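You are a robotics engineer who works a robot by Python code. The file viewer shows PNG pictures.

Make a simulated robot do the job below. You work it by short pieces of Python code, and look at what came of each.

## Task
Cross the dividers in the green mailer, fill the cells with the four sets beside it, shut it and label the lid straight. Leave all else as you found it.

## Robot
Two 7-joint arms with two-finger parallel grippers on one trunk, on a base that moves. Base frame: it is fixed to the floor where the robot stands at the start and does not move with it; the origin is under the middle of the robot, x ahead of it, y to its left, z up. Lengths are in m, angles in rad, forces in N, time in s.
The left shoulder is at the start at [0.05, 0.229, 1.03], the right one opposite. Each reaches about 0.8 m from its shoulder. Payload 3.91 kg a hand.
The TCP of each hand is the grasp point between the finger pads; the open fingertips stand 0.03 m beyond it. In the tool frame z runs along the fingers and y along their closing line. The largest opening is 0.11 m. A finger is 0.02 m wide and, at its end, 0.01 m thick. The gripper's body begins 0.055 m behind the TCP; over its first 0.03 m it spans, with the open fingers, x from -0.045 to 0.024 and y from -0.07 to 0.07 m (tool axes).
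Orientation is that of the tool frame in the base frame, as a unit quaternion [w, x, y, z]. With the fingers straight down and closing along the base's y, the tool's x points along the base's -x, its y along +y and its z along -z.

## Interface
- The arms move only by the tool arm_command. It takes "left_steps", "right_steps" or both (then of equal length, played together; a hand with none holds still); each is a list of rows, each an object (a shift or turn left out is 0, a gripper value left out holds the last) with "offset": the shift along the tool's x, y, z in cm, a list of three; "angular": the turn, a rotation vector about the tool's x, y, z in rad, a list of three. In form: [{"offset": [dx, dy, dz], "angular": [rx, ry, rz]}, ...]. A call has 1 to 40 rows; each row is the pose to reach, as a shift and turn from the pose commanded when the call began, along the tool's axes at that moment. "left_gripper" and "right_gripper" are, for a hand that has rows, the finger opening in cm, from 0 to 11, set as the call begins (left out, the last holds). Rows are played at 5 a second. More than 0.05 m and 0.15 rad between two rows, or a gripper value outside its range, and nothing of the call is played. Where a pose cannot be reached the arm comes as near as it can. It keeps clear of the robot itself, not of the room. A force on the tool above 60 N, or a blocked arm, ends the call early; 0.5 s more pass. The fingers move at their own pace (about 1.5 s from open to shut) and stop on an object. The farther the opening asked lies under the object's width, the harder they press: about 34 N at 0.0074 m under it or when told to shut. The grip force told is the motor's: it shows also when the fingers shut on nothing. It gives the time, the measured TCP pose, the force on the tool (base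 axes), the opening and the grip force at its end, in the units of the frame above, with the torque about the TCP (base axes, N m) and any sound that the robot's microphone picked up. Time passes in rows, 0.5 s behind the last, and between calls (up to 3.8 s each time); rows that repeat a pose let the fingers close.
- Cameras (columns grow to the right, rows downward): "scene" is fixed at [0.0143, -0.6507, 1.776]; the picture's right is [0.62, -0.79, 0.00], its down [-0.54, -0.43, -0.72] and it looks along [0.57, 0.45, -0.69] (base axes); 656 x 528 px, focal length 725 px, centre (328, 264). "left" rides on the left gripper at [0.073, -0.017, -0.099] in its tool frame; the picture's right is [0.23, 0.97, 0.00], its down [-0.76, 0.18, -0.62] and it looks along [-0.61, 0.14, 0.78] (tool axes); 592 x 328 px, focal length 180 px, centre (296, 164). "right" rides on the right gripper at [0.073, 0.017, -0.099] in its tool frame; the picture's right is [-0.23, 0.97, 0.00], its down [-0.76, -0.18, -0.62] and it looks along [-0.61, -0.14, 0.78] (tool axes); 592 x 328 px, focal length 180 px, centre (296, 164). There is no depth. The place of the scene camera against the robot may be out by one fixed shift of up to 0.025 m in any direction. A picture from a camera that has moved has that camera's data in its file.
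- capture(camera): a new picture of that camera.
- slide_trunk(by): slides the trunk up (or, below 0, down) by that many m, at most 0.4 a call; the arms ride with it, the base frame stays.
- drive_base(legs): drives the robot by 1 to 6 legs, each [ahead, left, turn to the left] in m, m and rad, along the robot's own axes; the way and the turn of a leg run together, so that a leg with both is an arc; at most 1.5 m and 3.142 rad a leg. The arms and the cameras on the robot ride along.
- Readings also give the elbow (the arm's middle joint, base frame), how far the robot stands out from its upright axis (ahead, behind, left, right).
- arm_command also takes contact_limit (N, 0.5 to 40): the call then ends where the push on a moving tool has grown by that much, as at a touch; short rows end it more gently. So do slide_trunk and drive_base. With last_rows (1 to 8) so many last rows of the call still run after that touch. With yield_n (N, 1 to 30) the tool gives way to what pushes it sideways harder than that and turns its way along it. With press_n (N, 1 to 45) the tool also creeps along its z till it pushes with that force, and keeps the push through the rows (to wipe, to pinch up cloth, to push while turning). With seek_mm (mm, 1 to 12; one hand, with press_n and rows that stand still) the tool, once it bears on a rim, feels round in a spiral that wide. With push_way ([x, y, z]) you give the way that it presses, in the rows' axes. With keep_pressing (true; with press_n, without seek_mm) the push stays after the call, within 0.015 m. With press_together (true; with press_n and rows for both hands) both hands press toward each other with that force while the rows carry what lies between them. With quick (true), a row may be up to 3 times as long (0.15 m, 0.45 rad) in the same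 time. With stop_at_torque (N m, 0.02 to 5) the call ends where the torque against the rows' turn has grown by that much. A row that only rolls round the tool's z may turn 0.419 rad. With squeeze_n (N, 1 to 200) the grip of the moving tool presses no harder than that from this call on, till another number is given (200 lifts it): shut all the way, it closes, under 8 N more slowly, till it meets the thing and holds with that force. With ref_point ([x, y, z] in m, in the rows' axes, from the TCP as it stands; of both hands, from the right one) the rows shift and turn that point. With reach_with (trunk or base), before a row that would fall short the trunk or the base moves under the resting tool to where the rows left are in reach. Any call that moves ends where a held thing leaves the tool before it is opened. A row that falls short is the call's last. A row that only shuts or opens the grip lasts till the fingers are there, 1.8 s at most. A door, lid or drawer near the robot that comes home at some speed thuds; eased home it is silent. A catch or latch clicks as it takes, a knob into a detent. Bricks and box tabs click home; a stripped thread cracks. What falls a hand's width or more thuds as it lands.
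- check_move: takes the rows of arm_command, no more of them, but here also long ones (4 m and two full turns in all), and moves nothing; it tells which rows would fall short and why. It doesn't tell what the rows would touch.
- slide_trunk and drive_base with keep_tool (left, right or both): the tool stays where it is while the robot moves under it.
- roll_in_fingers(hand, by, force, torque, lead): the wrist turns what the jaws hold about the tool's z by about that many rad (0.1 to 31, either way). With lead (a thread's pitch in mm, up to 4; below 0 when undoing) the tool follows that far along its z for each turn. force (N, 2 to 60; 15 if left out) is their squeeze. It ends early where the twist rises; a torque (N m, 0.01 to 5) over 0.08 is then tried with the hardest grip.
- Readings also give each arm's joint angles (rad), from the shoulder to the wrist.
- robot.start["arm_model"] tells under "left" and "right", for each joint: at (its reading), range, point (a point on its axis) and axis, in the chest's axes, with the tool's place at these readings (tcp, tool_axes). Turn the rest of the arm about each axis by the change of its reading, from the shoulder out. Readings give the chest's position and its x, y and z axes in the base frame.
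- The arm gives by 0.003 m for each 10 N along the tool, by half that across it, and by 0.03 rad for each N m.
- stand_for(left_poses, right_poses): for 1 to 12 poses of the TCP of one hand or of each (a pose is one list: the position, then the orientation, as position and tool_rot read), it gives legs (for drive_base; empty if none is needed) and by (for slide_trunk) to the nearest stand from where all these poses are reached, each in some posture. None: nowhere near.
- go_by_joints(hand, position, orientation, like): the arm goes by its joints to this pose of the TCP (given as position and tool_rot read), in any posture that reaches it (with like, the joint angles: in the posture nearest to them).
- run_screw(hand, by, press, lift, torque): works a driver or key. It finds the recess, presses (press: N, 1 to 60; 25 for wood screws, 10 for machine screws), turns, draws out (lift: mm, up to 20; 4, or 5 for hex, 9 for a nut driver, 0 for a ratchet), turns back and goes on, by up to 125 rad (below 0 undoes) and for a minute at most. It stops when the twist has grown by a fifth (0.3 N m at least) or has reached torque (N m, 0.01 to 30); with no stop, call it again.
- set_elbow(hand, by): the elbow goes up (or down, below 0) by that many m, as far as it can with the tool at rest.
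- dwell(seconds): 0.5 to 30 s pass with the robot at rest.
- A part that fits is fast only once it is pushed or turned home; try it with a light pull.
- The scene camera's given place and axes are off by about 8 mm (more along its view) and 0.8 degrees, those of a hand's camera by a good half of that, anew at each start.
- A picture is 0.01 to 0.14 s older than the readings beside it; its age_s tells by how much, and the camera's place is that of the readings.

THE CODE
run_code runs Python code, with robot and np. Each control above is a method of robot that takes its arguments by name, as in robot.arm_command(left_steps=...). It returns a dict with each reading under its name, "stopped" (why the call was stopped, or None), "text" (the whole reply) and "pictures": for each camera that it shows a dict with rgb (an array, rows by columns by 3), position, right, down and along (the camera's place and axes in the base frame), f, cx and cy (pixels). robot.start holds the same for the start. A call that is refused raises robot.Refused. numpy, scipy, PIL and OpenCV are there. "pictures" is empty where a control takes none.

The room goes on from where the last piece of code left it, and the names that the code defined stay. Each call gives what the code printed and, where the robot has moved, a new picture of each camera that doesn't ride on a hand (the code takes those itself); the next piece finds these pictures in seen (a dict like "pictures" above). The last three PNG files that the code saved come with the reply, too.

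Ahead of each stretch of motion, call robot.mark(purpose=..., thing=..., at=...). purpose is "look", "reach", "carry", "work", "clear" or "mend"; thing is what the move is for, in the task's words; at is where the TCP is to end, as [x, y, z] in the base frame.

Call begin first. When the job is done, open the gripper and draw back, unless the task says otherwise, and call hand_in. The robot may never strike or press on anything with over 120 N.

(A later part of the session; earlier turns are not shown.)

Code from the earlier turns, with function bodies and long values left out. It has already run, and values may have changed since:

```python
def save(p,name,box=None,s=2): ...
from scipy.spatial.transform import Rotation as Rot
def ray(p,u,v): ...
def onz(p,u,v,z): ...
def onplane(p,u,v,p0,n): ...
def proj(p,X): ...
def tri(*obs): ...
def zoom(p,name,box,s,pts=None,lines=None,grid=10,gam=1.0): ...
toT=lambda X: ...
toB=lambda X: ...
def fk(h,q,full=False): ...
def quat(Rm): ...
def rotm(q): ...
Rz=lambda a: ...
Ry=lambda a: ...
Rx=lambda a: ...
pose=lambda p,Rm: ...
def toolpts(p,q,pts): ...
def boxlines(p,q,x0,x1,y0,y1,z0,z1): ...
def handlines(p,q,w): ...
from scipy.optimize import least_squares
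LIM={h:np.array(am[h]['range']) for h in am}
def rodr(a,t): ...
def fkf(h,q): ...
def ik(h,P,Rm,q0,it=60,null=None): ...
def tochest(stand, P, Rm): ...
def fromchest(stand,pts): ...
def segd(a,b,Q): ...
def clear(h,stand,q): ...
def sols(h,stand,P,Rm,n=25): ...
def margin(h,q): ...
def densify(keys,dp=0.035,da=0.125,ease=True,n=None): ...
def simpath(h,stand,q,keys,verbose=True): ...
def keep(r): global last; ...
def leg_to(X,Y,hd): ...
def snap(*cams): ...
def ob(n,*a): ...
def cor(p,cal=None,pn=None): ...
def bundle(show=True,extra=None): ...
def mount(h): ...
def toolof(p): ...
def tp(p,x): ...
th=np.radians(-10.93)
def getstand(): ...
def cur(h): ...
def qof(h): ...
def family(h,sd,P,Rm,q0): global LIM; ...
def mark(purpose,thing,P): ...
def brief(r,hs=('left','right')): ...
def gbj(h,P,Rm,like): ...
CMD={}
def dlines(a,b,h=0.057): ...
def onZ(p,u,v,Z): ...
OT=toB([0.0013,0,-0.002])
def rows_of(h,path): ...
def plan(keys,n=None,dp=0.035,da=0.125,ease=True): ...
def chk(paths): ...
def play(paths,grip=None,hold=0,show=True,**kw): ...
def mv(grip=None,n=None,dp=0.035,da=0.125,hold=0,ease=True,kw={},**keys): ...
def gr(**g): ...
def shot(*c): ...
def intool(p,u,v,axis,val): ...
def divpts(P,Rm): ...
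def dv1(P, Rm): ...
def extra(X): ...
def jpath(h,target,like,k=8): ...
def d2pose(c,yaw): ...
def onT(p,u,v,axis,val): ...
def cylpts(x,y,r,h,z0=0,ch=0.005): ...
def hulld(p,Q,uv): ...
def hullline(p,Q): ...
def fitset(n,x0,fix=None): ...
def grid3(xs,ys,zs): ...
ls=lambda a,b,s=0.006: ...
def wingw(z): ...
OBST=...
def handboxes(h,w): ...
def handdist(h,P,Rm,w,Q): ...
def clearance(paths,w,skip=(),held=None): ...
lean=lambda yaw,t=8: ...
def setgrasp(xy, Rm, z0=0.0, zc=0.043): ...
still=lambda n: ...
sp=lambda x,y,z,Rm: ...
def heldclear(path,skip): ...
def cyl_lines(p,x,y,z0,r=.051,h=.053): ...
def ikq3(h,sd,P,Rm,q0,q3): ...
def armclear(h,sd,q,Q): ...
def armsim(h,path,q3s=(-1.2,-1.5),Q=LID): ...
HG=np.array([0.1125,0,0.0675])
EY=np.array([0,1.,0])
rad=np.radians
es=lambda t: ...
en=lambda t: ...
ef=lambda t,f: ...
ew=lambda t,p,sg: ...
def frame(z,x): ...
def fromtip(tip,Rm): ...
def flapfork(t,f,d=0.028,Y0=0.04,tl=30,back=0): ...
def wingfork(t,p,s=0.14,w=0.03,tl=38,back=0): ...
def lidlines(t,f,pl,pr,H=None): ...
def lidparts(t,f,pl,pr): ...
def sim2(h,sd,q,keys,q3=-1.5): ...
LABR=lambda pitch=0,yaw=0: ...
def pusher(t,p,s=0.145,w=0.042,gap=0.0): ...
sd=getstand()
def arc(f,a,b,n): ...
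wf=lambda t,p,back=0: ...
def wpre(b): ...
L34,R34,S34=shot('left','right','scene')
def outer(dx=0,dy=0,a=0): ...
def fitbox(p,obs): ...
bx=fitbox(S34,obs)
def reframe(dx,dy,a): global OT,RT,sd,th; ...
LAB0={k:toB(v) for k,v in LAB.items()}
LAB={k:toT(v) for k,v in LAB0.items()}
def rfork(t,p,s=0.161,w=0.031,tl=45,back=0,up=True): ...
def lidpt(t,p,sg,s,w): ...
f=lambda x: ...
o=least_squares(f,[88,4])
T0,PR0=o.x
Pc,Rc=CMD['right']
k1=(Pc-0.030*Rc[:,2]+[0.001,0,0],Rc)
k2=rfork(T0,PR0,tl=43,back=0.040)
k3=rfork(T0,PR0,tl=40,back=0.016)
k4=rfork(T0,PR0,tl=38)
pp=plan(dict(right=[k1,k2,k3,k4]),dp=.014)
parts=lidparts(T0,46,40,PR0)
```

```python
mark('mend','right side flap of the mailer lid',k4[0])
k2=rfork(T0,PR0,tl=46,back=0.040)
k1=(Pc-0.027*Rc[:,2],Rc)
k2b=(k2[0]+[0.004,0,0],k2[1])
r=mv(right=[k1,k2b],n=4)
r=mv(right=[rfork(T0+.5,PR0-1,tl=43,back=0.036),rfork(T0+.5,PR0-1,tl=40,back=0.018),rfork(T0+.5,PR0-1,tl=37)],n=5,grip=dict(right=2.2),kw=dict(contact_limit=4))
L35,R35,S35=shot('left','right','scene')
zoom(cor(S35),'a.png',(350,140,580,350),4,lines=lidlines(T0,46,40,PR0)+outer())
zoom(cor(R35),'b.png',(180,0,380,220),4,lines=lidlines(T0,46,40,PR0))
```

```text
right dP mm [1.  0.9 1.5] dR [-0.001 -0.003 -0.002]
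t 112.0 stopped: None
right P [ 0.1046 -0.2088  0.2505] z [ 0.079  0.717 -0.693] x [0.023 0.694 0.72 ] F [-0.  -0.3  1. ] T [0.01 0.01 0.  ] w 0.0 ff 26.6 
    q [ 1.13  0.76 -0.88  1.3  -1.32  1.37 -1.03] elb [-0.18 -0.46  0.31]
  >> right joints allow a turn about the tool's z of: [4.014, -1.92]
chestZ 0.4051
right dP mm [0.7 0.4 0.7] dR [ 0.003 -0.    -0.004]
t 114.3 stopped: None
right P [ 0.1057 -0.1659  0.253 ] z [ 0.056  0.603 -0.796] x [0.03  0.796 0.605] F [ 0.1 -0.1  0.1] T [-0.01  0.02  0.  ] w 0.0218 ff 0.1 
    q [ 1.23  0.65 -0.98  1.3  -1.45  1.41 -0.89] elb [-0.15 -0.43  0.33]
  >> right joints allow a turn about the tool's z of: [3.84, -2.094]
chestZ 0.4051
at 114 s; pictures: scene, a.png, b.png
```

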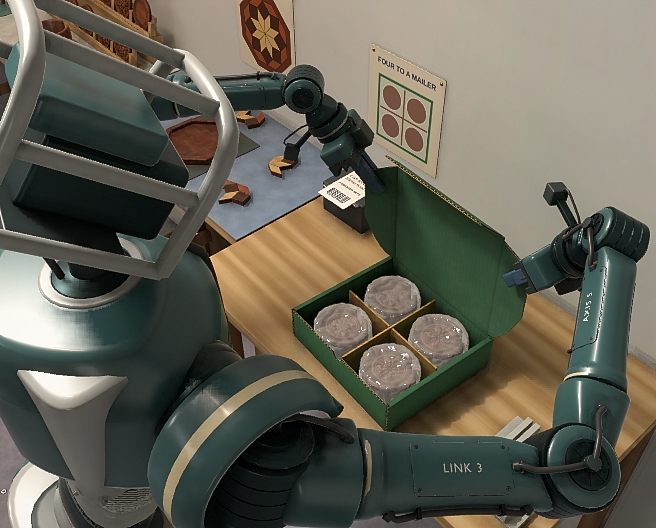

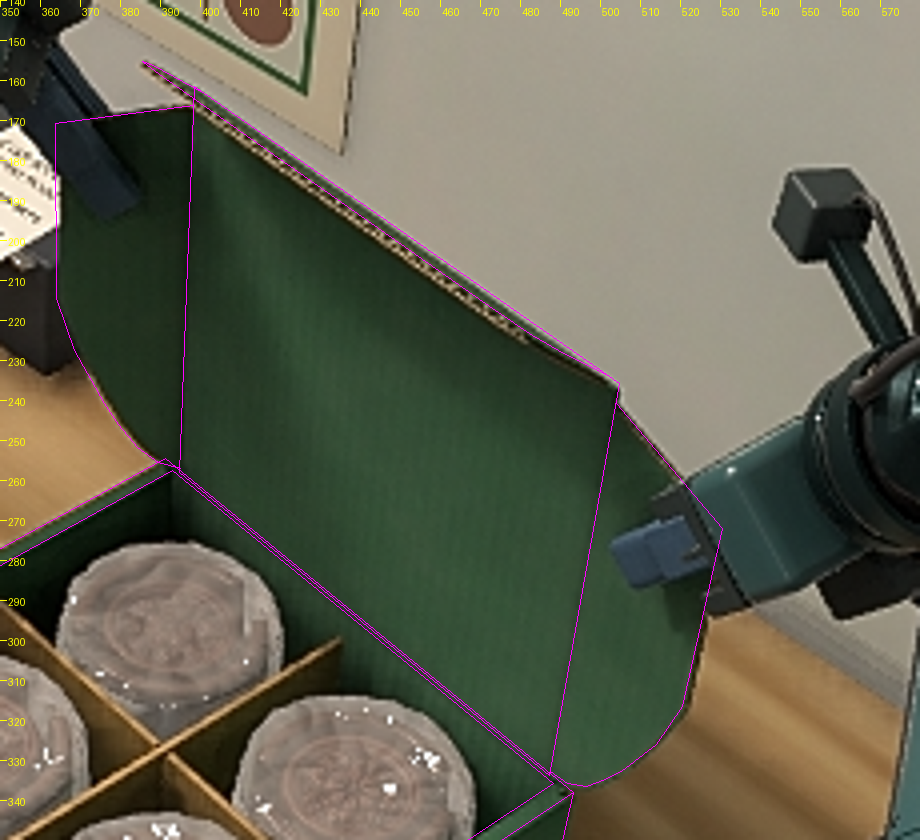

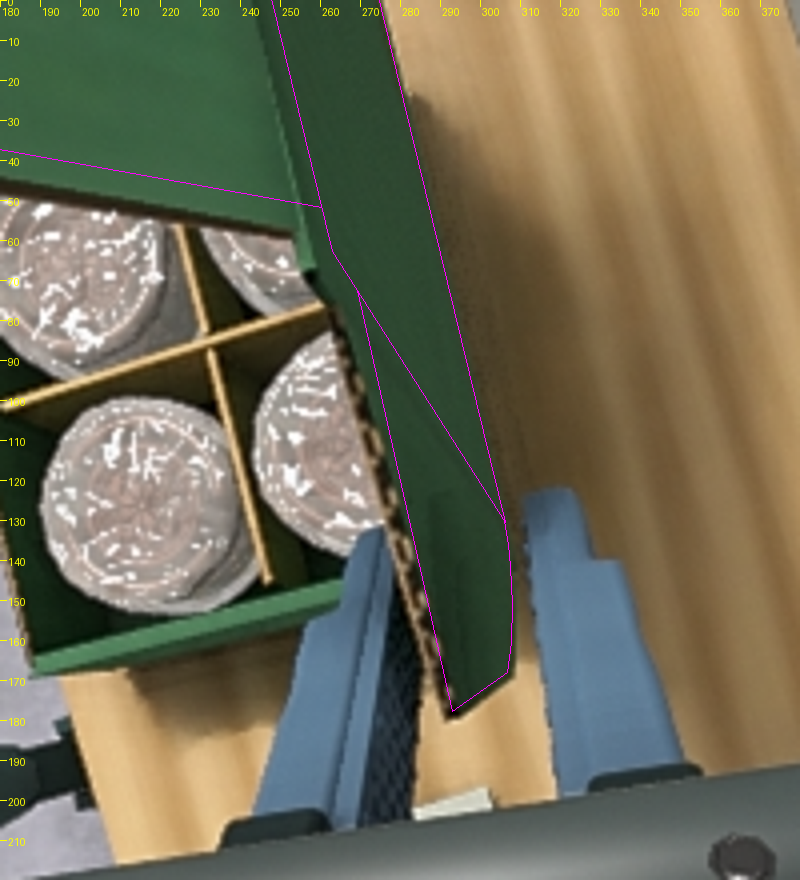

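```python
def blendpath(h,f,us):
    "follow f(u), fading out the present offset from f(0)"
    P0,R0_=CMD[h]; Pf,Rf=f(0.); dP=P0-Pf; dR=Rot.from_matrix(R0_@Rf.T).as_rotvec()
    print(h,'start offset mm',(dP*1000).round(1),'deg',np.degrees(dR).round(1))
    out=[]
    for u in us:
        P,Rm=f(u); k=max(0,1-u/0.6); out.append((P+k*dP,Rot.from_rotvec(k*dR).as_matrix()@Rm))
    return out
US=lambda n:arc(lambda u:u,0,1,n)
TE=82
fl=lambda u:wf(T0+(TE-T0)*u,41+(93.5-41)*u)
fr=lambda u:rfork(T0+(TE-T0)*u,3+(93.5-3)*u,tl=37)
us=US(15)
pp=dict(left=blendpath('left',fl,us),right=blendpath('right',fr,us))
chk(pp)
for u,(Pl,Rl),(P,Rm) in list(zip(us,pp['left'],pp['right']))[::2]:
    parts=lidparts(T0+(TE-T0)*u,47,41+52*u,3+90*u)
    print(round(u,2),{k:(round(1000*float(handdist('left',Pl,Rl,.005,Q))),round(1000*float(handdist('right',P,Rm,.005,Q)))) for k,Q in parts.items() if k in('panel','flap')})
```

```text
left start offset mm [ 3.9 -2.3  1.5] deg [0.5 1.8 0.3]
right start offset mm [1.6 0.  0.1] deg [ 0.   0.5 -0.1]
check 15 rows: every row is in reach
0.04 {'panel': (20, 23), 'flap': (32, 55)}
0.18 {'panel': (20, 23), 'flap': (27, 54)}
0.32 {'panel': (21, 23), 'flap': (23, 52)}
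0.47 {'panel': (22, 23), 'flap': (20, 46)}
0.61 {'panel': (23, 23), 'flap': (17, 39)}
0.75 {'panel': (23, 23), 'flap': (12, 34)}
0.9 {'panel': (23, 23), 'flap': (8, 29)}
1.0 {'panel': (22, 22), 'flap': (5, 24)}
at 114 s; pictures: scene
```

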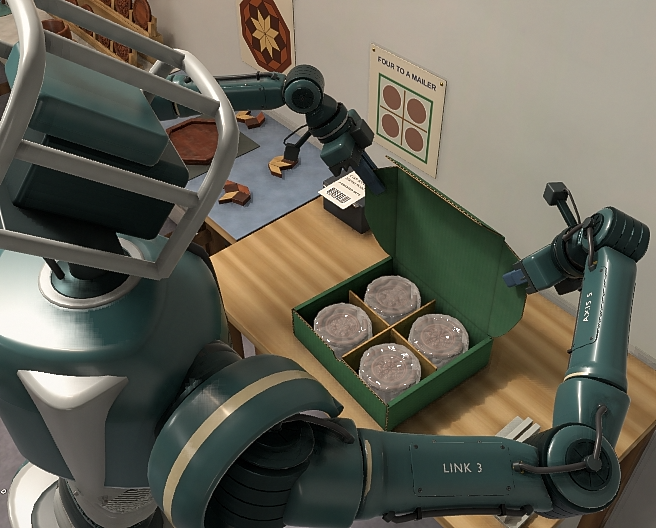

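```python
WW=0.028; WS=0.1615
fl=lambda u:wingfork(T0+(TE-T0)*u,41+(93.5-41)*u,s=WS,w=WW,tl=36+3*u)
pp=dict(left=blendpath('left',fl,us),right=blendpath('right',fr,us))
print({k:round(1000*float(handdist('left',*pp['left'][-1],.005,Q))) for k,Q in lidparts(TE,47,90,90).items()})
mark('work','side flaps of the mailer lid',pp['right'][-1][0])
r=play(pp,grip=dict(right=0.52))
L36,R36,S36=shot('left','right','scene')
zoom(cor(S36),'a.png',(270,130,580,450),3,lines=lidlines(TE,47,90,90)+outer())
zoom(cor(R36),'b.png',(100,0,500,230),3,lines=lidlines(TE,47,90,90)+outer())
zoom(cor(L36),'c.png',(100,0,500,230),3,lines=lidlines(TE,47,90,90)+outer())
```

```text
left start offset mm [ 2.  -0.1  0.9] deg [0.5 1.8 0.3]
right start offset mm [1.6 0.  0.1] deg [ 0.   0.5 -0.1]
{'panel': 20, 'flap': 7, 'wl': 0, 'wr': 178}
left resync
left dP mm [20.1 26.3  5.9] dR [ 0.071  0.125 -0.628]
right resync
right dP mm [ 39.7 -47.5   6.9] dR [-0.115  0.065  1.09 ]
t 116.1 stopped: stopped in row 7 (right hand): the held thing left the tool; the commanded pose is now the measured one
left P [0.0605 0.1407 0.2499] z [ 0.543 -0.323 -0.775] x [-0.643  0.433 -0.631] F [-1.6  1.5  0. ] T [-0.08  0.02 -0.13] w 0.0059 ff 3.5 
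    q [ 1.48  0.85 -1.48  1.8   1.27 -0.97  0.35] elb [-0.25  0.42  0.39]
right P [ 0.078  -0.1618  0.2507] z [ 0.361  0.517 -0.777] x [0.366 0.687 0.627] F [ 1.6 -1.3  0.1] T [0.05 0.   0.03] w 0.0062 ff 1.1 
    q [ 1.15  0.82 -1.02  1.74 -1.77  1.16 -0.16] elb [-0.19 -0.47  0.32]
  >> left joints allow a turn about the tool's z of: [3.316, -2.793]
  >> right joints allow a turn about the tool's z of: [3.84, -2.793]
  >> stopped in row 7 (right hand): the held thing left the tool; the commanded pose is now the measured one
chestZ 0.4051
at 116 s; pictures: scene, a.png, b.png, c.png
```

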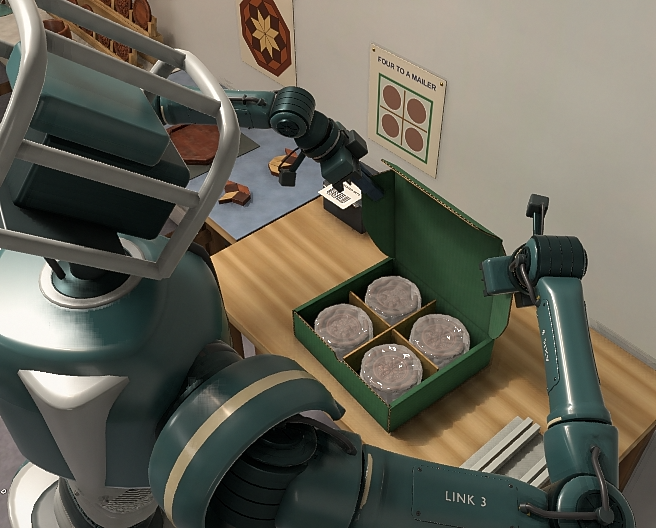

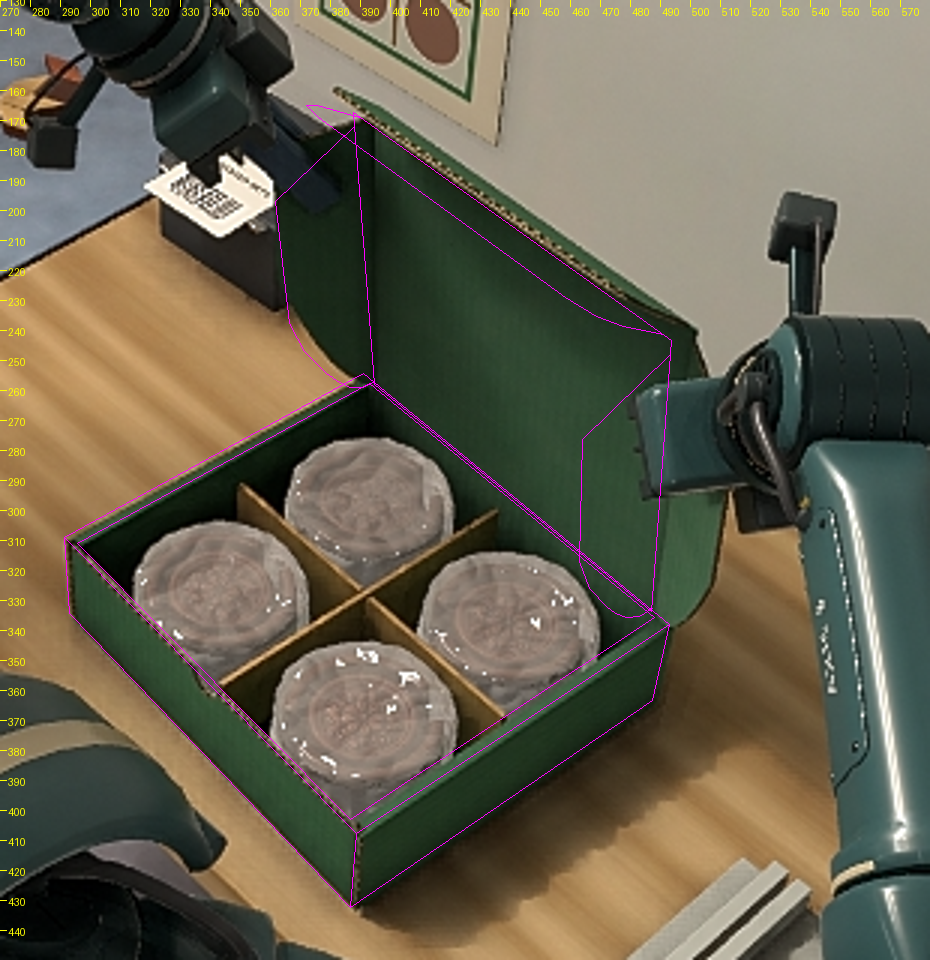

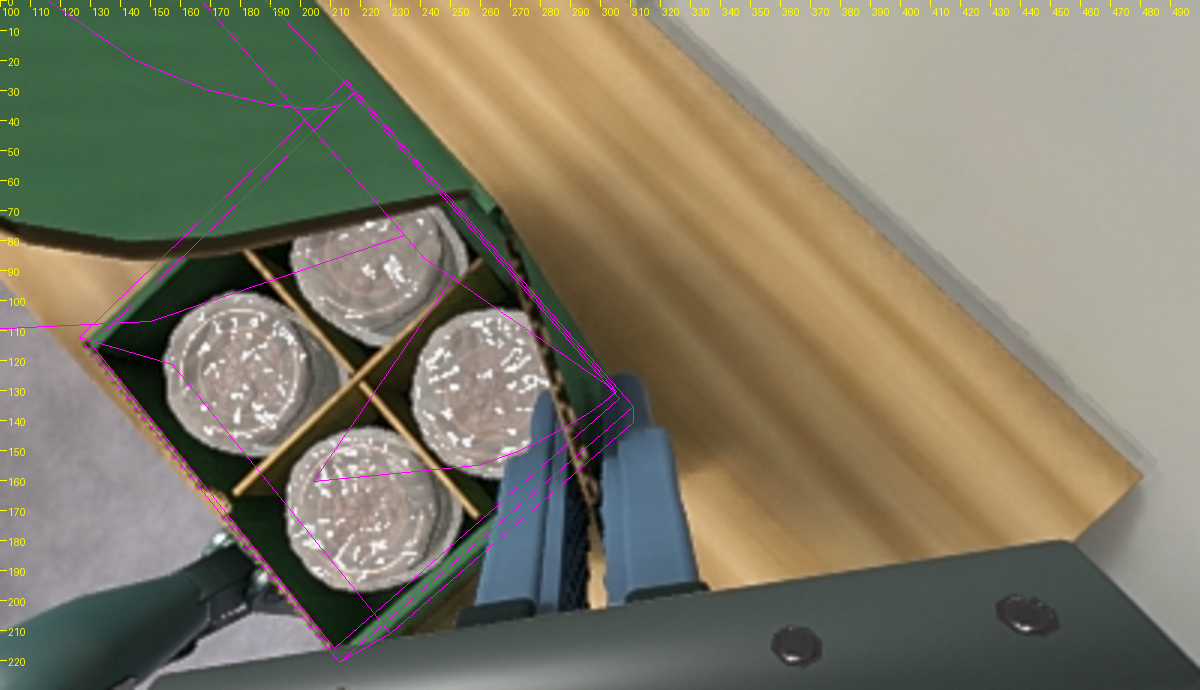

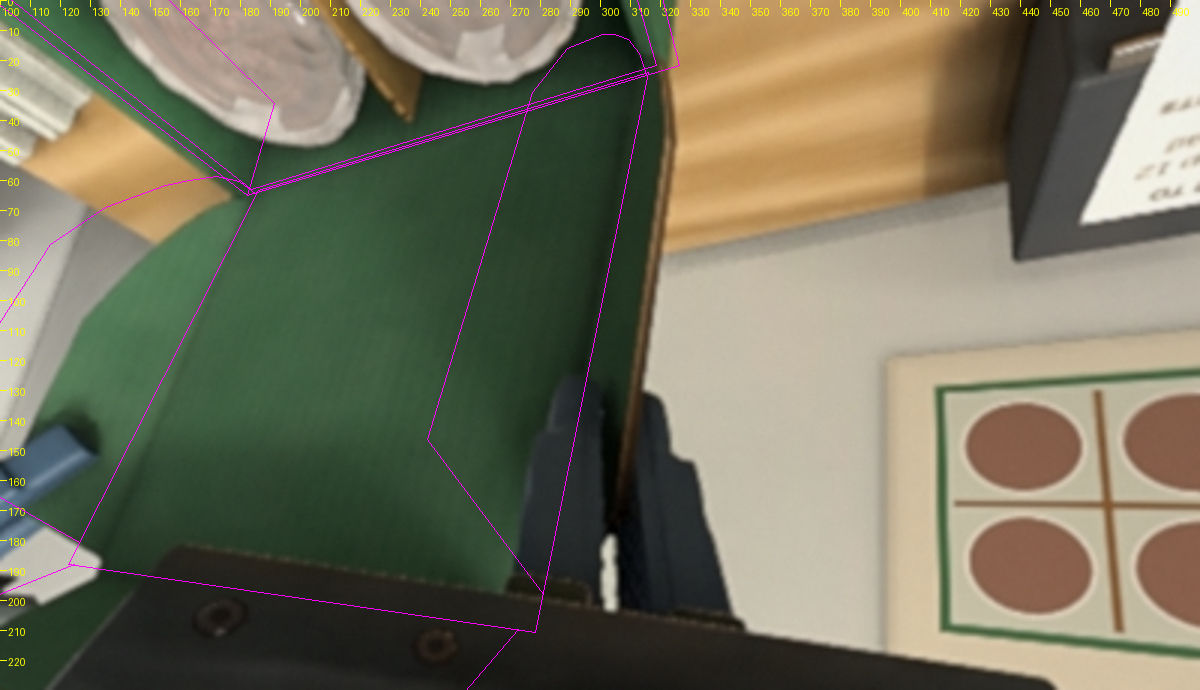

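```python
def nearu(F):
    g=np.linspace(0,1,201)
    c=[sum((np.linalg.norm(f(u)[0]-CMD[h][0])/0.08)**2+Rot.from_matrix(f(u)[1]@CMD[h][1].T).magnitude()**2 for h,f in F.items()) for u in g]
    return g[int(np.argmin(c))]
def follow(F,n,grip=None,tries=2,**kw):
    for i in range(tries):
        u0=nearu(F); m=max(2,int(np.ceil(n*(1-u0)))); print('from u',u0,'rows',m)
        pp={h:blendpath(h,(lambda v,f=f:f(u0+(1-u0)*v)),US(m)) for h,f in F.items()}
        r=play(pp,grip=grip if i==0 else None,**kw)
        if not r['stopped'] or 'held thing' not in r['stopped']: break
    return r
r=follow(dict(left=fl,right=fr),15,tries=1)
L37,R37,S37=shot('left','right','scene')
zoom(cor(S37),'a.png',(270,130,580,450),3,lines=lidlines(TE,47,90,90)+outer())
zoom(cor(R37),'b.png',(100,0,500,230),3,lines=lidlines(TE,47,90,90)+outer())
zoom(cor(L37),'c.png',(100,0,500,230),3,lines=lidlines(TE,47,90,90)+outer())
```

```text
from u 0.3 rows 11
left start offset mm [-1.2 -1.8 -0.1] deg [0.1 1.  0.5]
right start offset mm [ 2.4 -2.1  0.3] deg [-0.  -0.1 -0.5]
left dP mm [0.9 0.5 2.5] dR [ 0.003 -0.005  0.002]
right dP mm [-2.3  1.1  0.8] dR [-0.004 -0.002 -0.006]
t 118.7 stopped: None
left P [0.0413 0.1149 0.2465] z [ 0.734  0.042 -0.678] x [-0.677 -0.047 -0.735] F [-0.5  1.9  0.1] T [-0.03  0.03 -0.08] w 0.0053 ff 1.6 
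    q [ 1.43  0.7  -1.5   2.    0.66 -1.37  1.35] elb [-0.22  0.38  0.37]
right P [ 0.036  -0.1132  0.2446] z [ 0.707 -0.044 -0.706] x [ 0.704 -0.051  0.709] F [ 0.6 -4.8  0.2] T [-0.03  0.06 -0.09] w 0.0062 ff 2.1 
    q [ 1.18  0.52 -1.22  2.01 -2.63  1.74  1.36] elb [-0.14 -0.39  0.3 ]
  >> left joints allow a turn about the tool's z of: [5.061, -2.967]
  >> right joints allow a turn about the tool's z of: [1.92, -5.236]
chestZ 0.4036
at 119 s; pictures: scene, a.png, b.png, c.png
```

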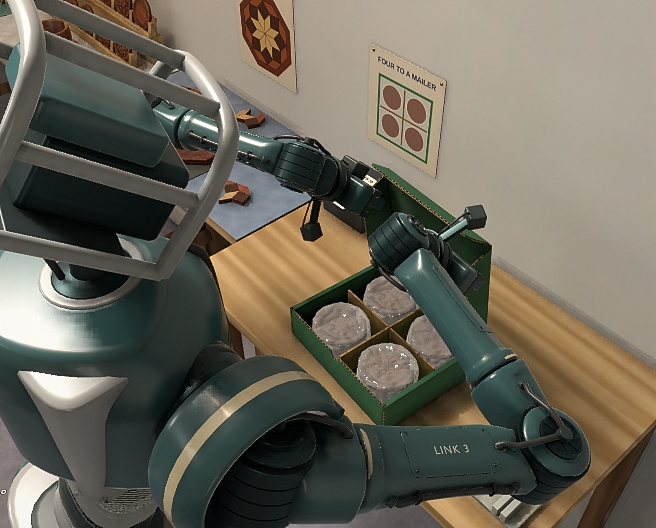

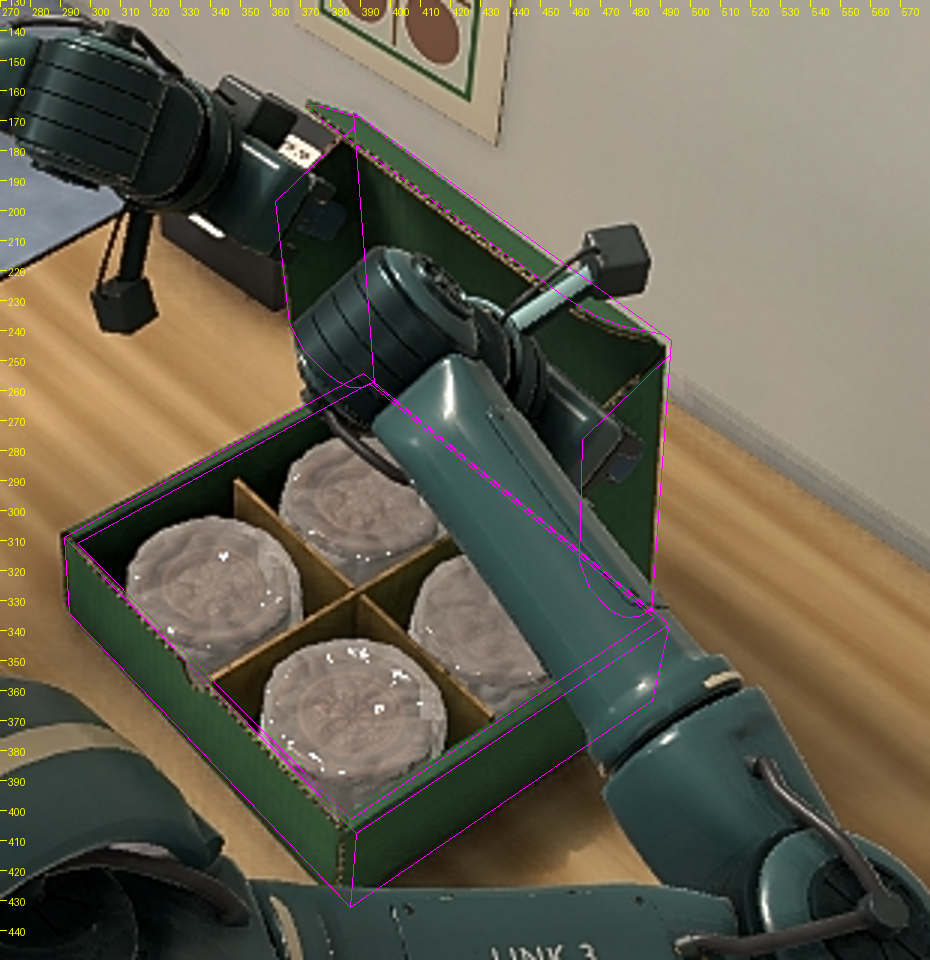

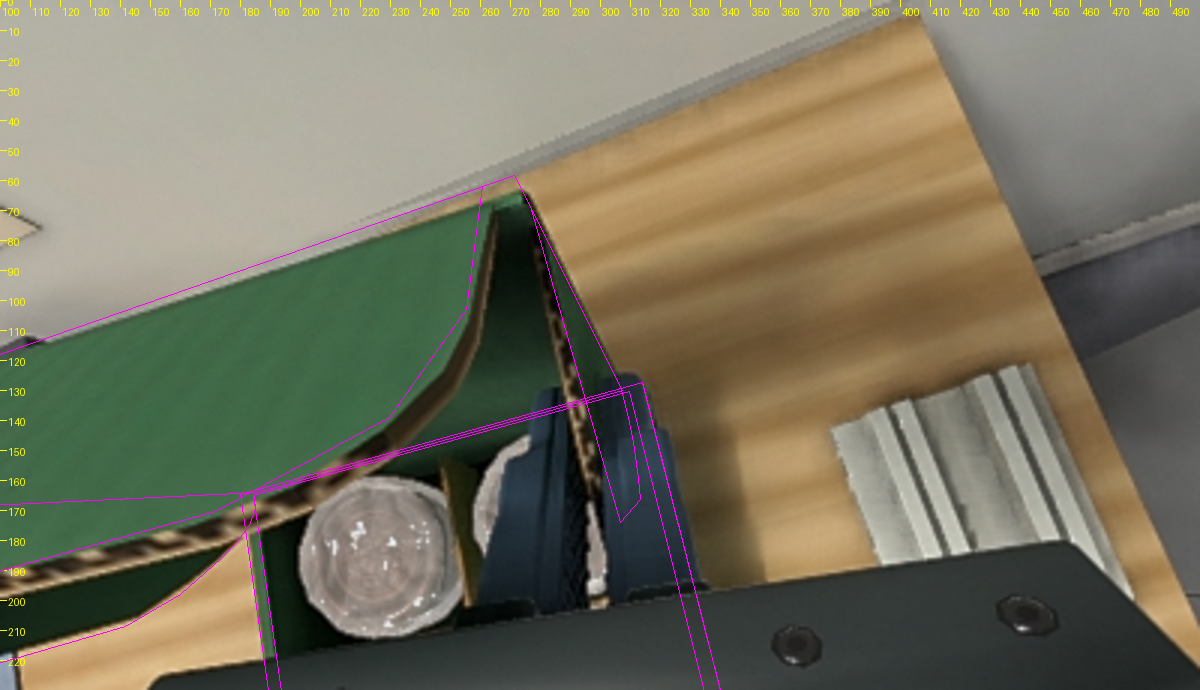

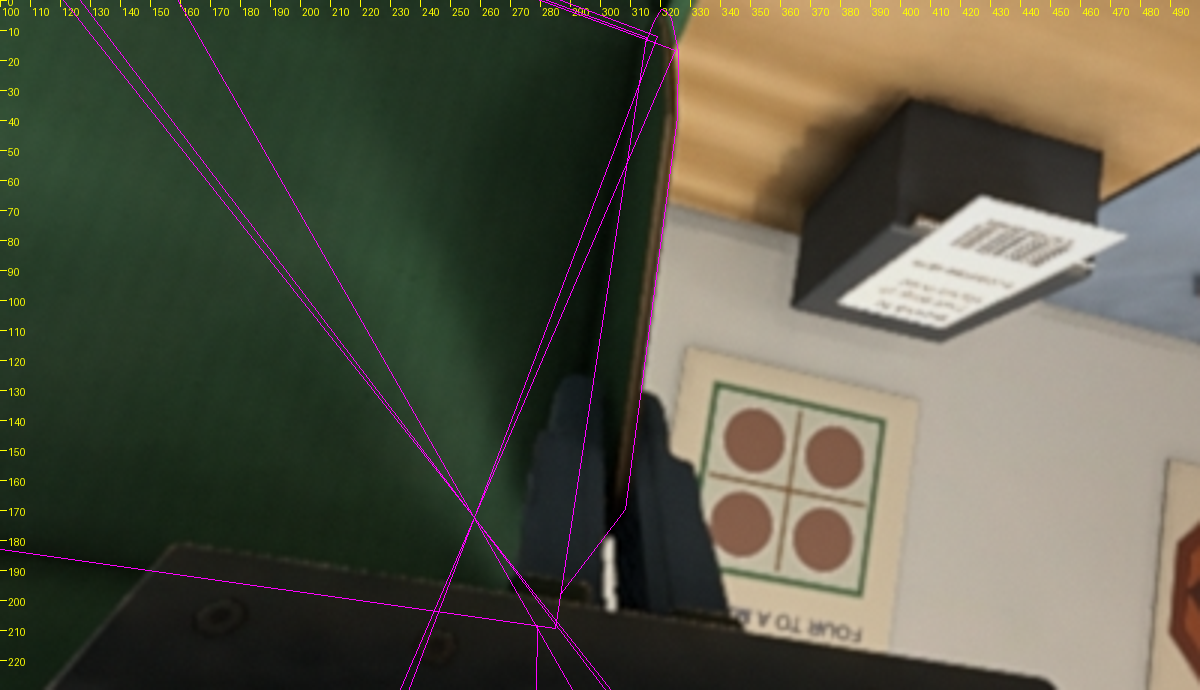

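```python
zoom(S37,'a.png',(280,240,520,445),5)
zoom(R37,'b.png',(160,50,340,230),6,gam=.7)
zoom(L37,'c.png',(260,0,360,210),5,gam=.7)
```

```text
at 119 s; pictures: a.png, b.png, c.png
```

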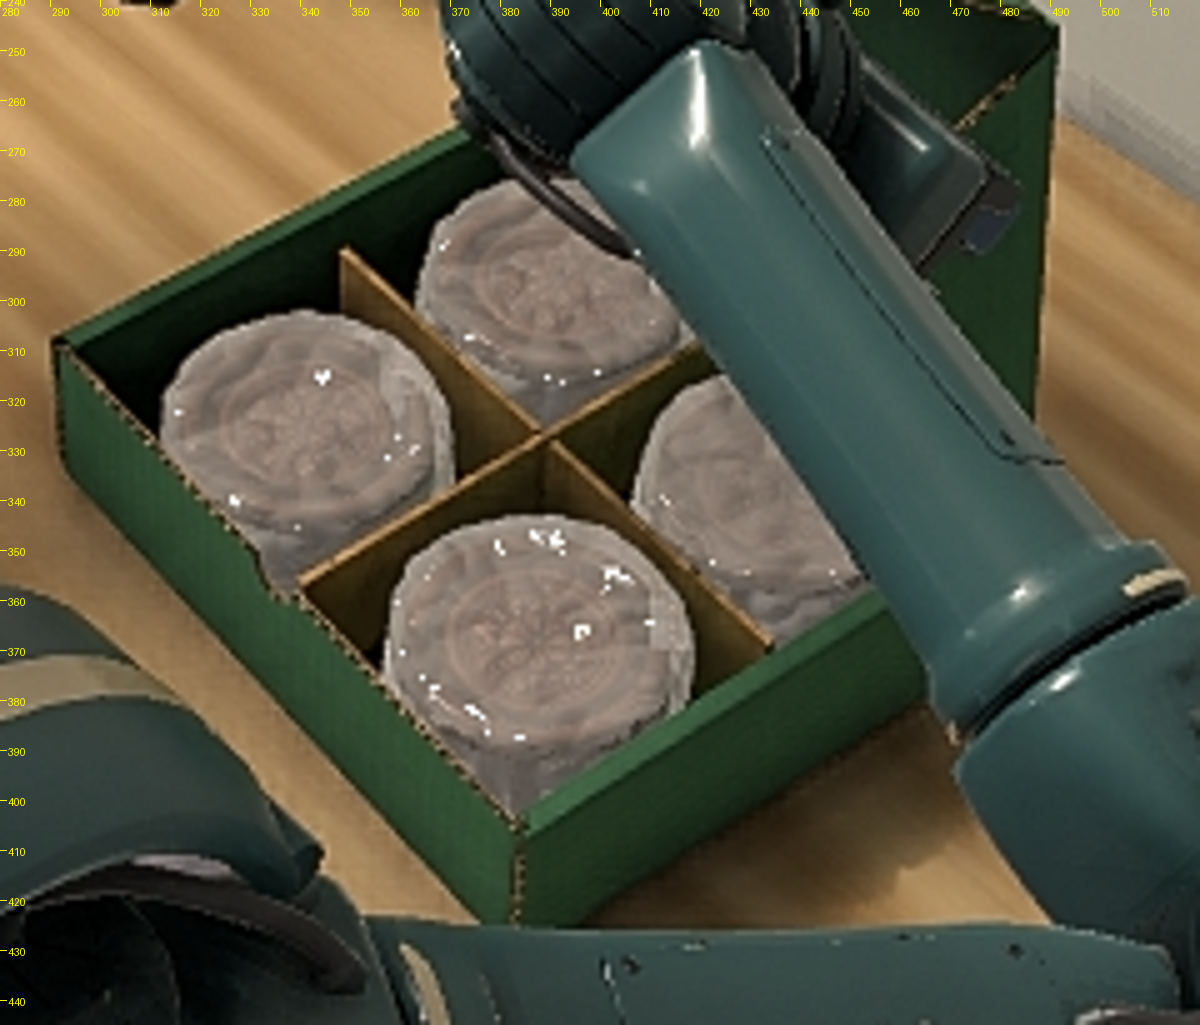

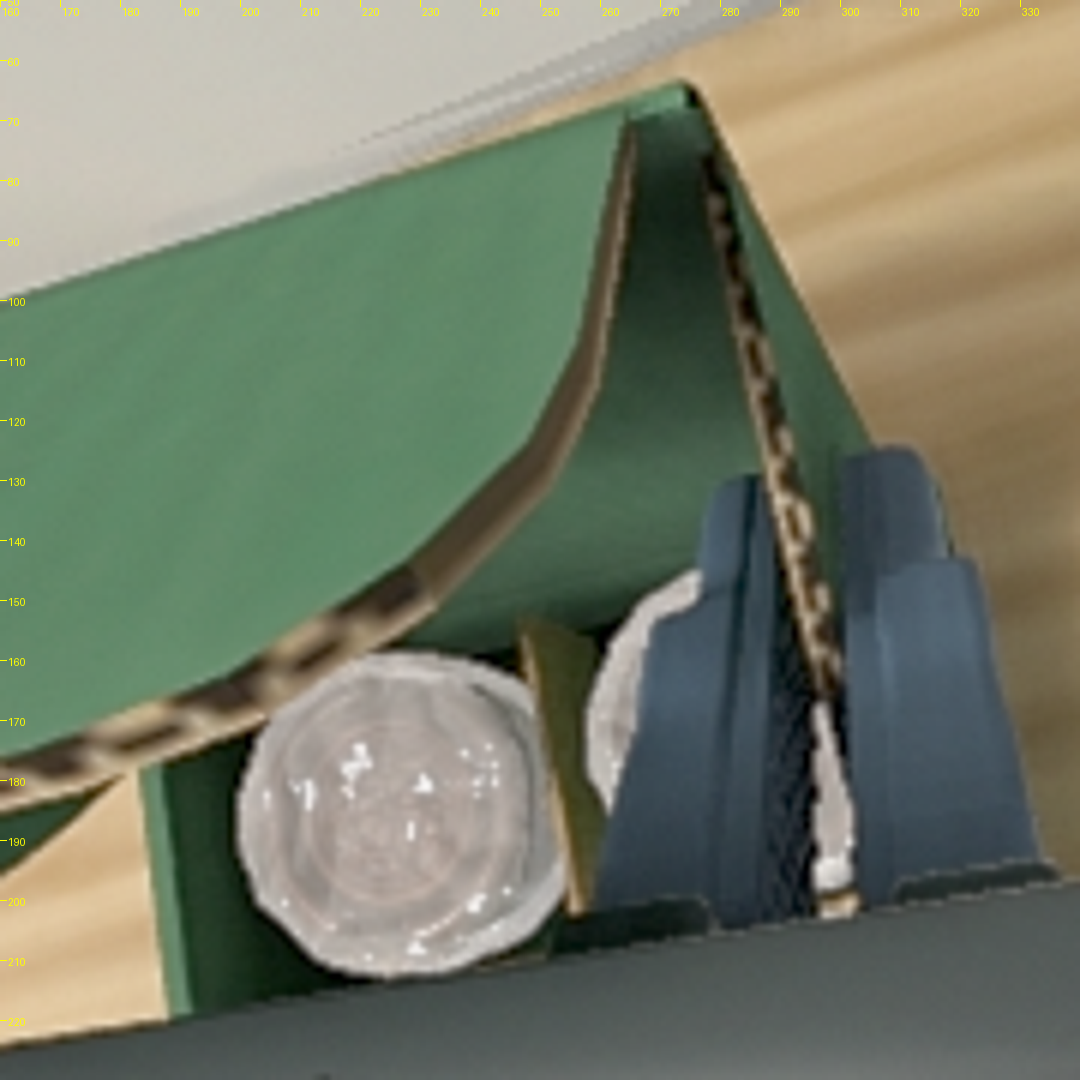

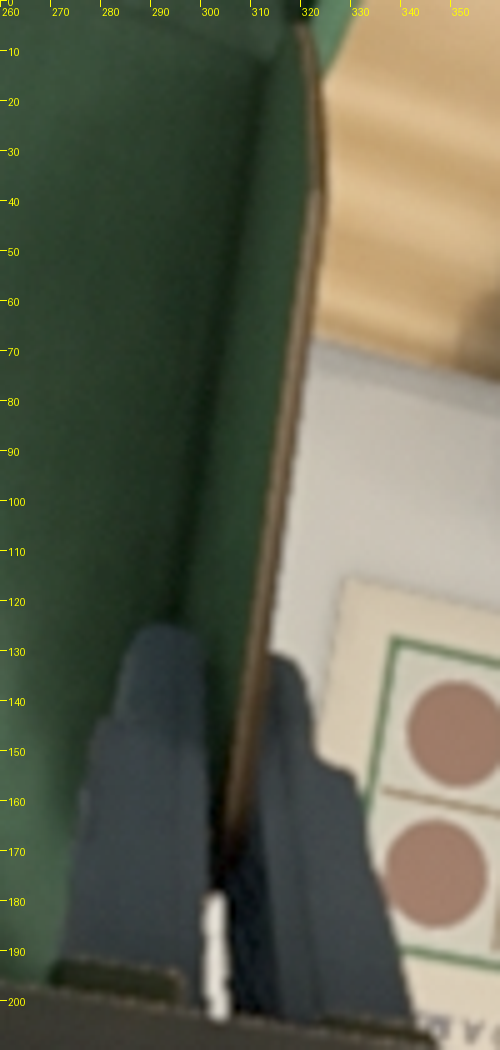

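```python
obs=[((-.114,.1295,.067),(290.0,308.2)),((-.114,.1295,0),(291.7,334)),((-.114,-.1295,.067),(384.8,407))]
bx=fitbox(S37,obs)
def tr(X,bx): return Rz(bx[2])@np.array(X)+[bx[0],bx[1],0]
def f(x):
    b=x[:3]; t,pl,pr,ph=x[3:]
    P=lambda p,X:proj(cor(p),toB(tr(X,b)))
    o=[P(S37,X)-uv for X,uv in obs]
    o+=[P(S37,lidpt(t,0,-1,.222,0))-(491,245), P(S37,lidpt(t,0,1,.222,0))-(388,168)]
    o+=[.5*(P(R37,lidpt(t,0,-1,.222,0))-(274.5,66)),.5*(P(R37,lidpt(t,pr,-1,.195,.058))-(298.5,166)),.5*(P(R37,lidpt(t,pr,-1,.212,0))-(277.5,75))]
    o+=[.7*(P(L37,(.114,.1295,.067))-(324.5,16)),.7*(P(L37,lidpt(t,pl,1,.098,.058))-(323.5,38)),.3*(P(L37,lidpt(t,pl,1,.195,.058))-(305.5,170))]
    o+=[.5*(P(R37,HG+.222*es(t)+.06*ef(t,ph)-.09*EY)-(203,165.5))]
    return np.concatenate(o)
o=least_squares(f,[*bx,82,90,90,47]); print(o.x.round(4),o.fun.round(1))
bx=o.x[:3]
for h in CMD:
    P,Rm=cur(h); print(h,Rz(-bx[2])@(P+.03*Rm[:,2]-[bx[0],bx[1],0]), Rz(-bx[2])@(CMD[h][0]+.03*CMD[h][1][:,2]-[bx[0],bx[1],0]))
```

```text
[-0.0025  0.0023 -0.7989] [-0.2 -0.1 -0.1 -0.5  0.3  0.4]
[-0.0012 -0.0014 -0.264  82.6536 90.3071 95.6734 54.0861] [ 1.4  1.5  1.4  1.1  3.5  1.7  4.  -1.3  1.4 -0.4  0.  -5.3  0.6  4.4  1.  -4.3 -0.5 -0.2 -0.3  1.1 -0.2  0.2 -4.8  7.1]
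right [ 0.059  -0.1128  0.2234] [ 0.0612 -0.1137  0.2226]
left [0.064  0.1179 0.2262] [0.063  0.1173 0.2235]
at 119 s; pictures: none, as the robot has not moved
```

```python
bx=fitbox(S37,obs); reframe(*bx); LAB={k:toT(v) for k,v in LAB0.items()}
zoom(cor(R37),'b.png',(160,50,340,230),5,gam=.7,lines=lidlines(82,47,90,90)+outer())
zoom(cor(L37),'c.png',(260,0,360,210),5,gam=.7,lines=lidlines(82,47,90,90)+outer())
zoom(cor(S37),'a.png',(350,150,510,350),5,gam=.7,lines=lidlines(82,47,90,90)+outer())
for h in CMD:
    P,Rm=cur(h); print(h,P+.03*Rm[:,2], CMD[h][0]+.03*CMD[h][1][:,2],Rm[:,1])
```

```text
[-0.0025  0.0023 -0.7989] [-0.2 -0.1 -0.1 -0.5  0.3  0.4]
right [ 0.0614 -0.1159  0.2234] [ 0.0636 -0.1168  0.2226] [-0.0527 -0.9986 -0.0051]
left [0.0642 0.1148 0.2262] [0.0633 0.1142 0.2235] [-0.0765  0.9971 -0.0056]
at 119 s; pictures: b.png, c.png, a.png
```

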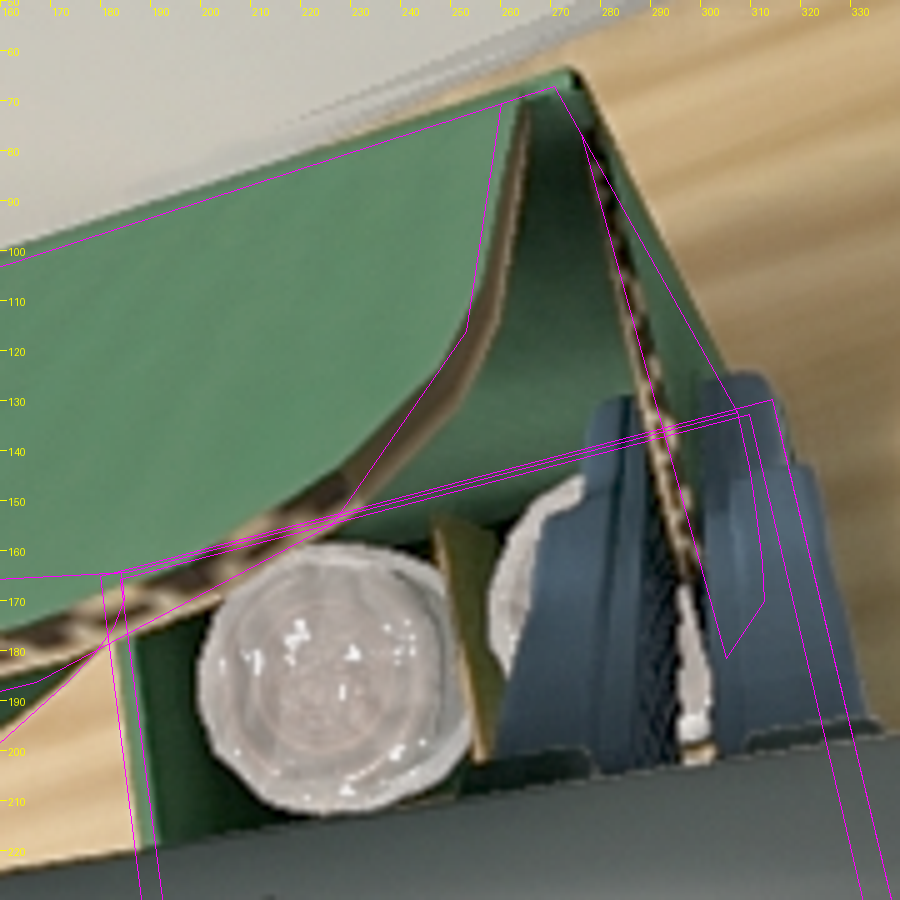

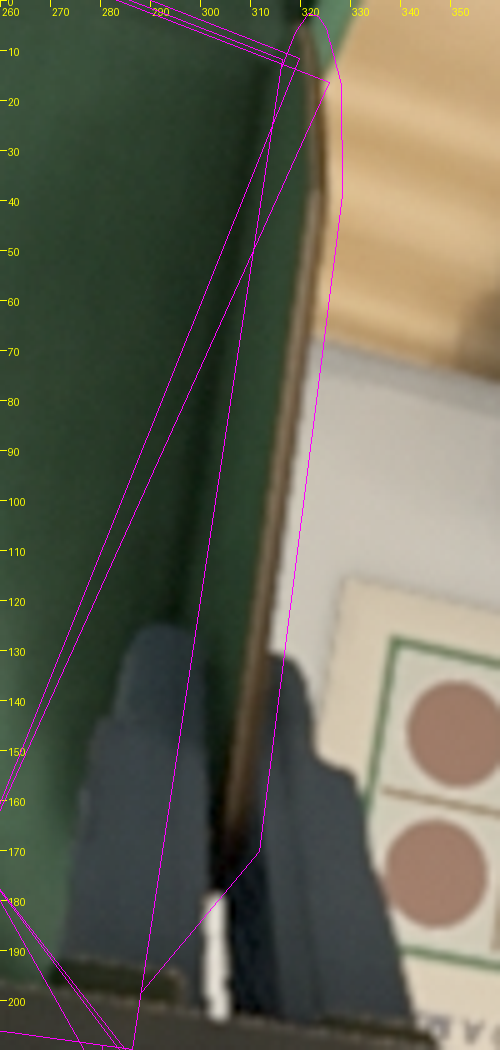

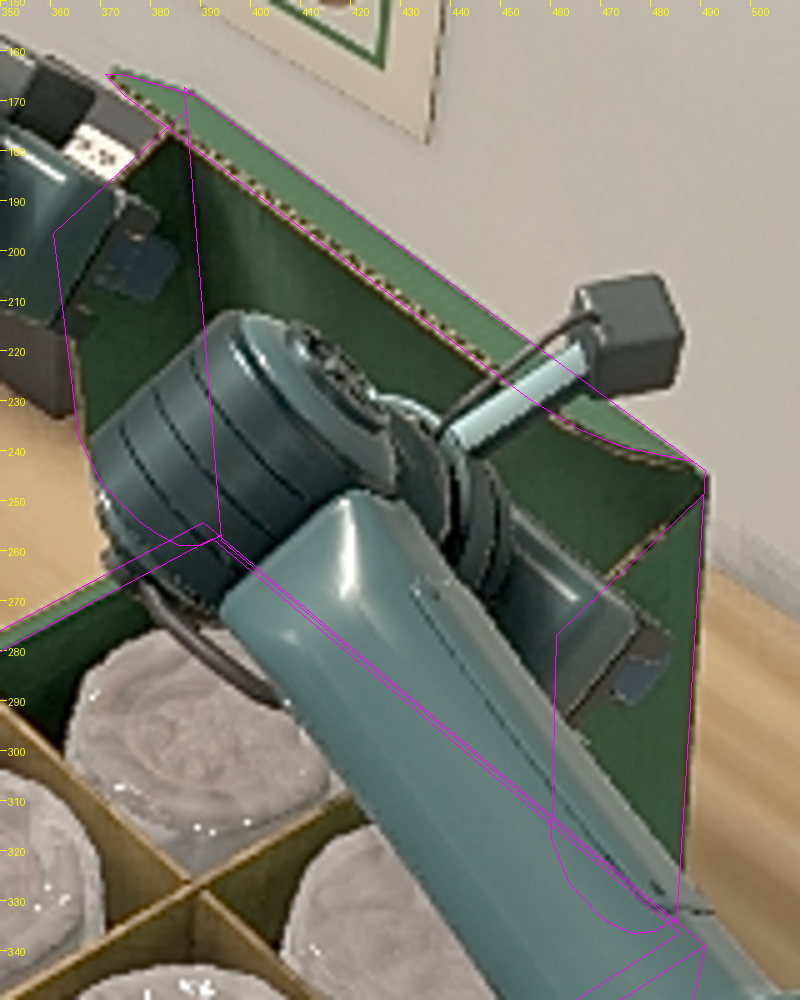

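```python
def mk(T1,tl1,T2=82,pr=92.5):
    fl=lambda u:wingfork(T2+(T1-T2)*u,93.5,s=WS+.001,w=WW,tl=39)
    fr=lambda u:rfork(T2+(T1-T2)*u,pr,s=.162,w=.030,tl=37+(tl1-37)*u)
    return fl,fr
for T1,tl1 in ((50,28),(45,28),(40,28),(45,37)):
    fl,fr=mk(T1,tl1); us=US(10)
    pp=dict(left=blendpath('left',fl,us),right=blendpath('right',fr,us)); print(T1,tl1); chk(pp)
    print({k:(round(1000*float(handdist('left',*pp['left'][-1],.005,Q))),round(1000*float(handdist('right',*pp['right'][-1],.005,Q)))) for k,Q in lidparts(T1,47,90,90).items() if k in('panel','flap')})
```

```text
left start offset mm [ 1.1 -1.7 -1. ] deg [-0.   0.   0.8]
right start offset mm [ 3.3 -0.8 -1.1] deg [ 0.1  0.  -0.2]
50 28
check 10 rows: every row is in reach
{'panel': (20, 21), 'flap': (7, 9)}
left start offset mm [ 1.1 -1.7 -1. ] deg [-0.   0.   0.8]
right start offset mm [ 3.3 -0.8 -1.1] deg [ 0.1  0.  -0.2]
45 28
check 10 rows: every row is in reach
{'panel': (20, 21), 'flap': (7, 9)}
left start offset mm [ 1.1 -1.7 -1. ] deg [-0.   0.   0.8]
right start offset mm [ 3.3 -0.8 -1.1] deg [ 0.1  0.  -0.2]
40 28
check 10 rows: every row is in reach
{'panel': (20, 21), 'flap': (7, 9)}
left start offset mm [ 1.1 -1.7 -1. ] deg [-0.   0.   0.8]
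right start offset mm [ 3.3 -0.8 -1.1] deg [ 0.1  0.  -0.2]
45 37
check 10 rows: every row is in reach
{'panel': (20, 22), 'flap': (7, 24)}
at 119 s; pictures: scene
```

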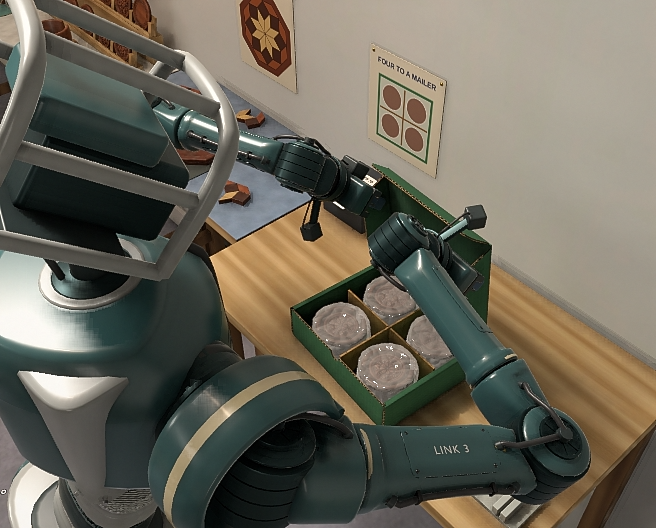

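```python
def swing(P,Rm,da):   # close the lid by da degrees about the hinge
    A=Ry(-da); return (HG+A@(P-HG),A@Rm)
print(Ry(-10)@es(82),es(72))
CL,CR=CMD['left'],CMD['right']
def pivot(P,Rm,a):
    c=P+0.016*Rm[:,2]; A=Ry(a); return (c+A@(P-c),A@Rm)
T1=36
fl=lambda u:swing(*CL,(82-T1)*u)
fr=lambda u:swing(*pivot(*CR,8*u),(82-T1)*u)
us=US(12); pp=dict(left=[fl(u) for u in us],right=[fr(u) for u in us])
for h in pp: P,Rm=pp[h][-1]; print(h,P+.03*Rm[:,2],Rm[:,2],Rm[:,0])
print({k:(round(1000*float(handdist('left',*pp['left'][-1],.005,Q))),round(1000*float(handdist('right',*pp['right'][-1],.005,Q)))) for k,Q in lidparts(T1,47,90,90).items() if k in('panel','flap')})
clearance(pp,0.006,skip=('lid',))
chk(pp)
# exits
Pr,Rr=pp['right'][-1]; tipr=Pr+.03*Rr[:,2]
RBK=lean(-90,-25)
exR=[fromtip(tipr+0.030*en(T1)+0.03*es(T1),Ry(6)@Rr),fromtip(tipr+0.030*en(T1)+0.03*es(T1)+[0,-.05,0],Rz(10)@Ry(12)@Rr),fromtip([0.03,-0.18,0.13],Rz(45)@Ry(35)@Rr),fromtip([0.135,-0.14,0.11],RBK),fromtip([0.129,-0.03,0.052],RBK)]
ex=densify([pp['right'][-1]]+exR)
chk(dict(right=pp['right']+ex))
sim2('right',sd,qof('right'),[(str(i),k) for i,k in enumerate([fr(.5),fr(1)]+exR)],-1.3)
```

```text
[-0.309   0.      0.9511] [-0.309   0.      0.9511]
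left [-0.0339  0.1142  0.1405] [0.9975 0.0486 0.0509] [ 0.0537 -0.0569 -0.9969]
right [-0.0332 -0.1168  0.1381] [ 0.9921 -0.0269 -0.1224] [ 0.1213 -0.0389  0.9919]
{'panel': (19, 19), 'flap': (6, 11)}
left clear mm(row): {'box': (35.9, 12)}
right clear mm(row): {'box': (40.2, 12)}
check 12 rows: right hand would fall short: row 12 (row 12: joint 3, 5, 6 at its end (1 is at the shoulder); short by 0.008 m and 0.035 rad; another posture of the arm reaches the last pose; with reach_with the robot looks for a place from which the rows are in reach)
check 33 rows: right hand would fall short: row 12, 13, 14, 15, 16, 17, 18, 19, 20, 21, 22, 23, 24, 25, 26, 27, 28, 29, 30, 31, 32, 33 (row 12: joint 3, 5, 6 at its end (1 is at the shoulder); short by 0.008 m and 0.035 rad; another posture of the arm reaches the last pose; with reach_with the robot looks for a place from which the rows are in reach)
0        err 0.003 [ 1.57  0.45 -2.02  2.24 -2.86  1.74  2.09] elb [-0.11 -0.38  0.39] wr [-0.19 -0.11  0.29]
1        err 0.021 [ 1.61 -0.07 -2.57  2.11 -2.86  2.01  2.77] elb [-0.1  -0.23  0.4 ] wr [-0.25 -0.1   0.17]
2        err 0.024 [ 1.65 -0.19 -2.57  2.22 -2.67  2.01  2.93] elb [-0.11 -0.19  0.41] wr [-0.29 -0.1   0.19]
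3        err 0.072 [ 1.77 -0.01 -2.57  2.44 -2.86  1.91  2.91] elb [-0.1  -0.24  0.45] wr [-0.29 -0.15  0.23]
4        err 0.154 [ 1.08  1.11 -1.44  2.08 -2.33  0.64  0.58] elb [-0.25 -0.54  0.33] wr [-0.09 -0.29  0.28]
5        err 0.000 [ 1.32  0.48 -1.4   1.01 -1.41  1.26 -1.04] elb [-0.12 -0.39  0.34] wr [ 0.13 -0.23  0.31]
6        err 0.000 [ 1.24  0.17 -1.41  0.75 -1.5   1.15 -1.  ] elb [-0.11 -0.29  0.31] wr [ 0.13 -0.12  0.25]
at 119 s; pictures: scene
```

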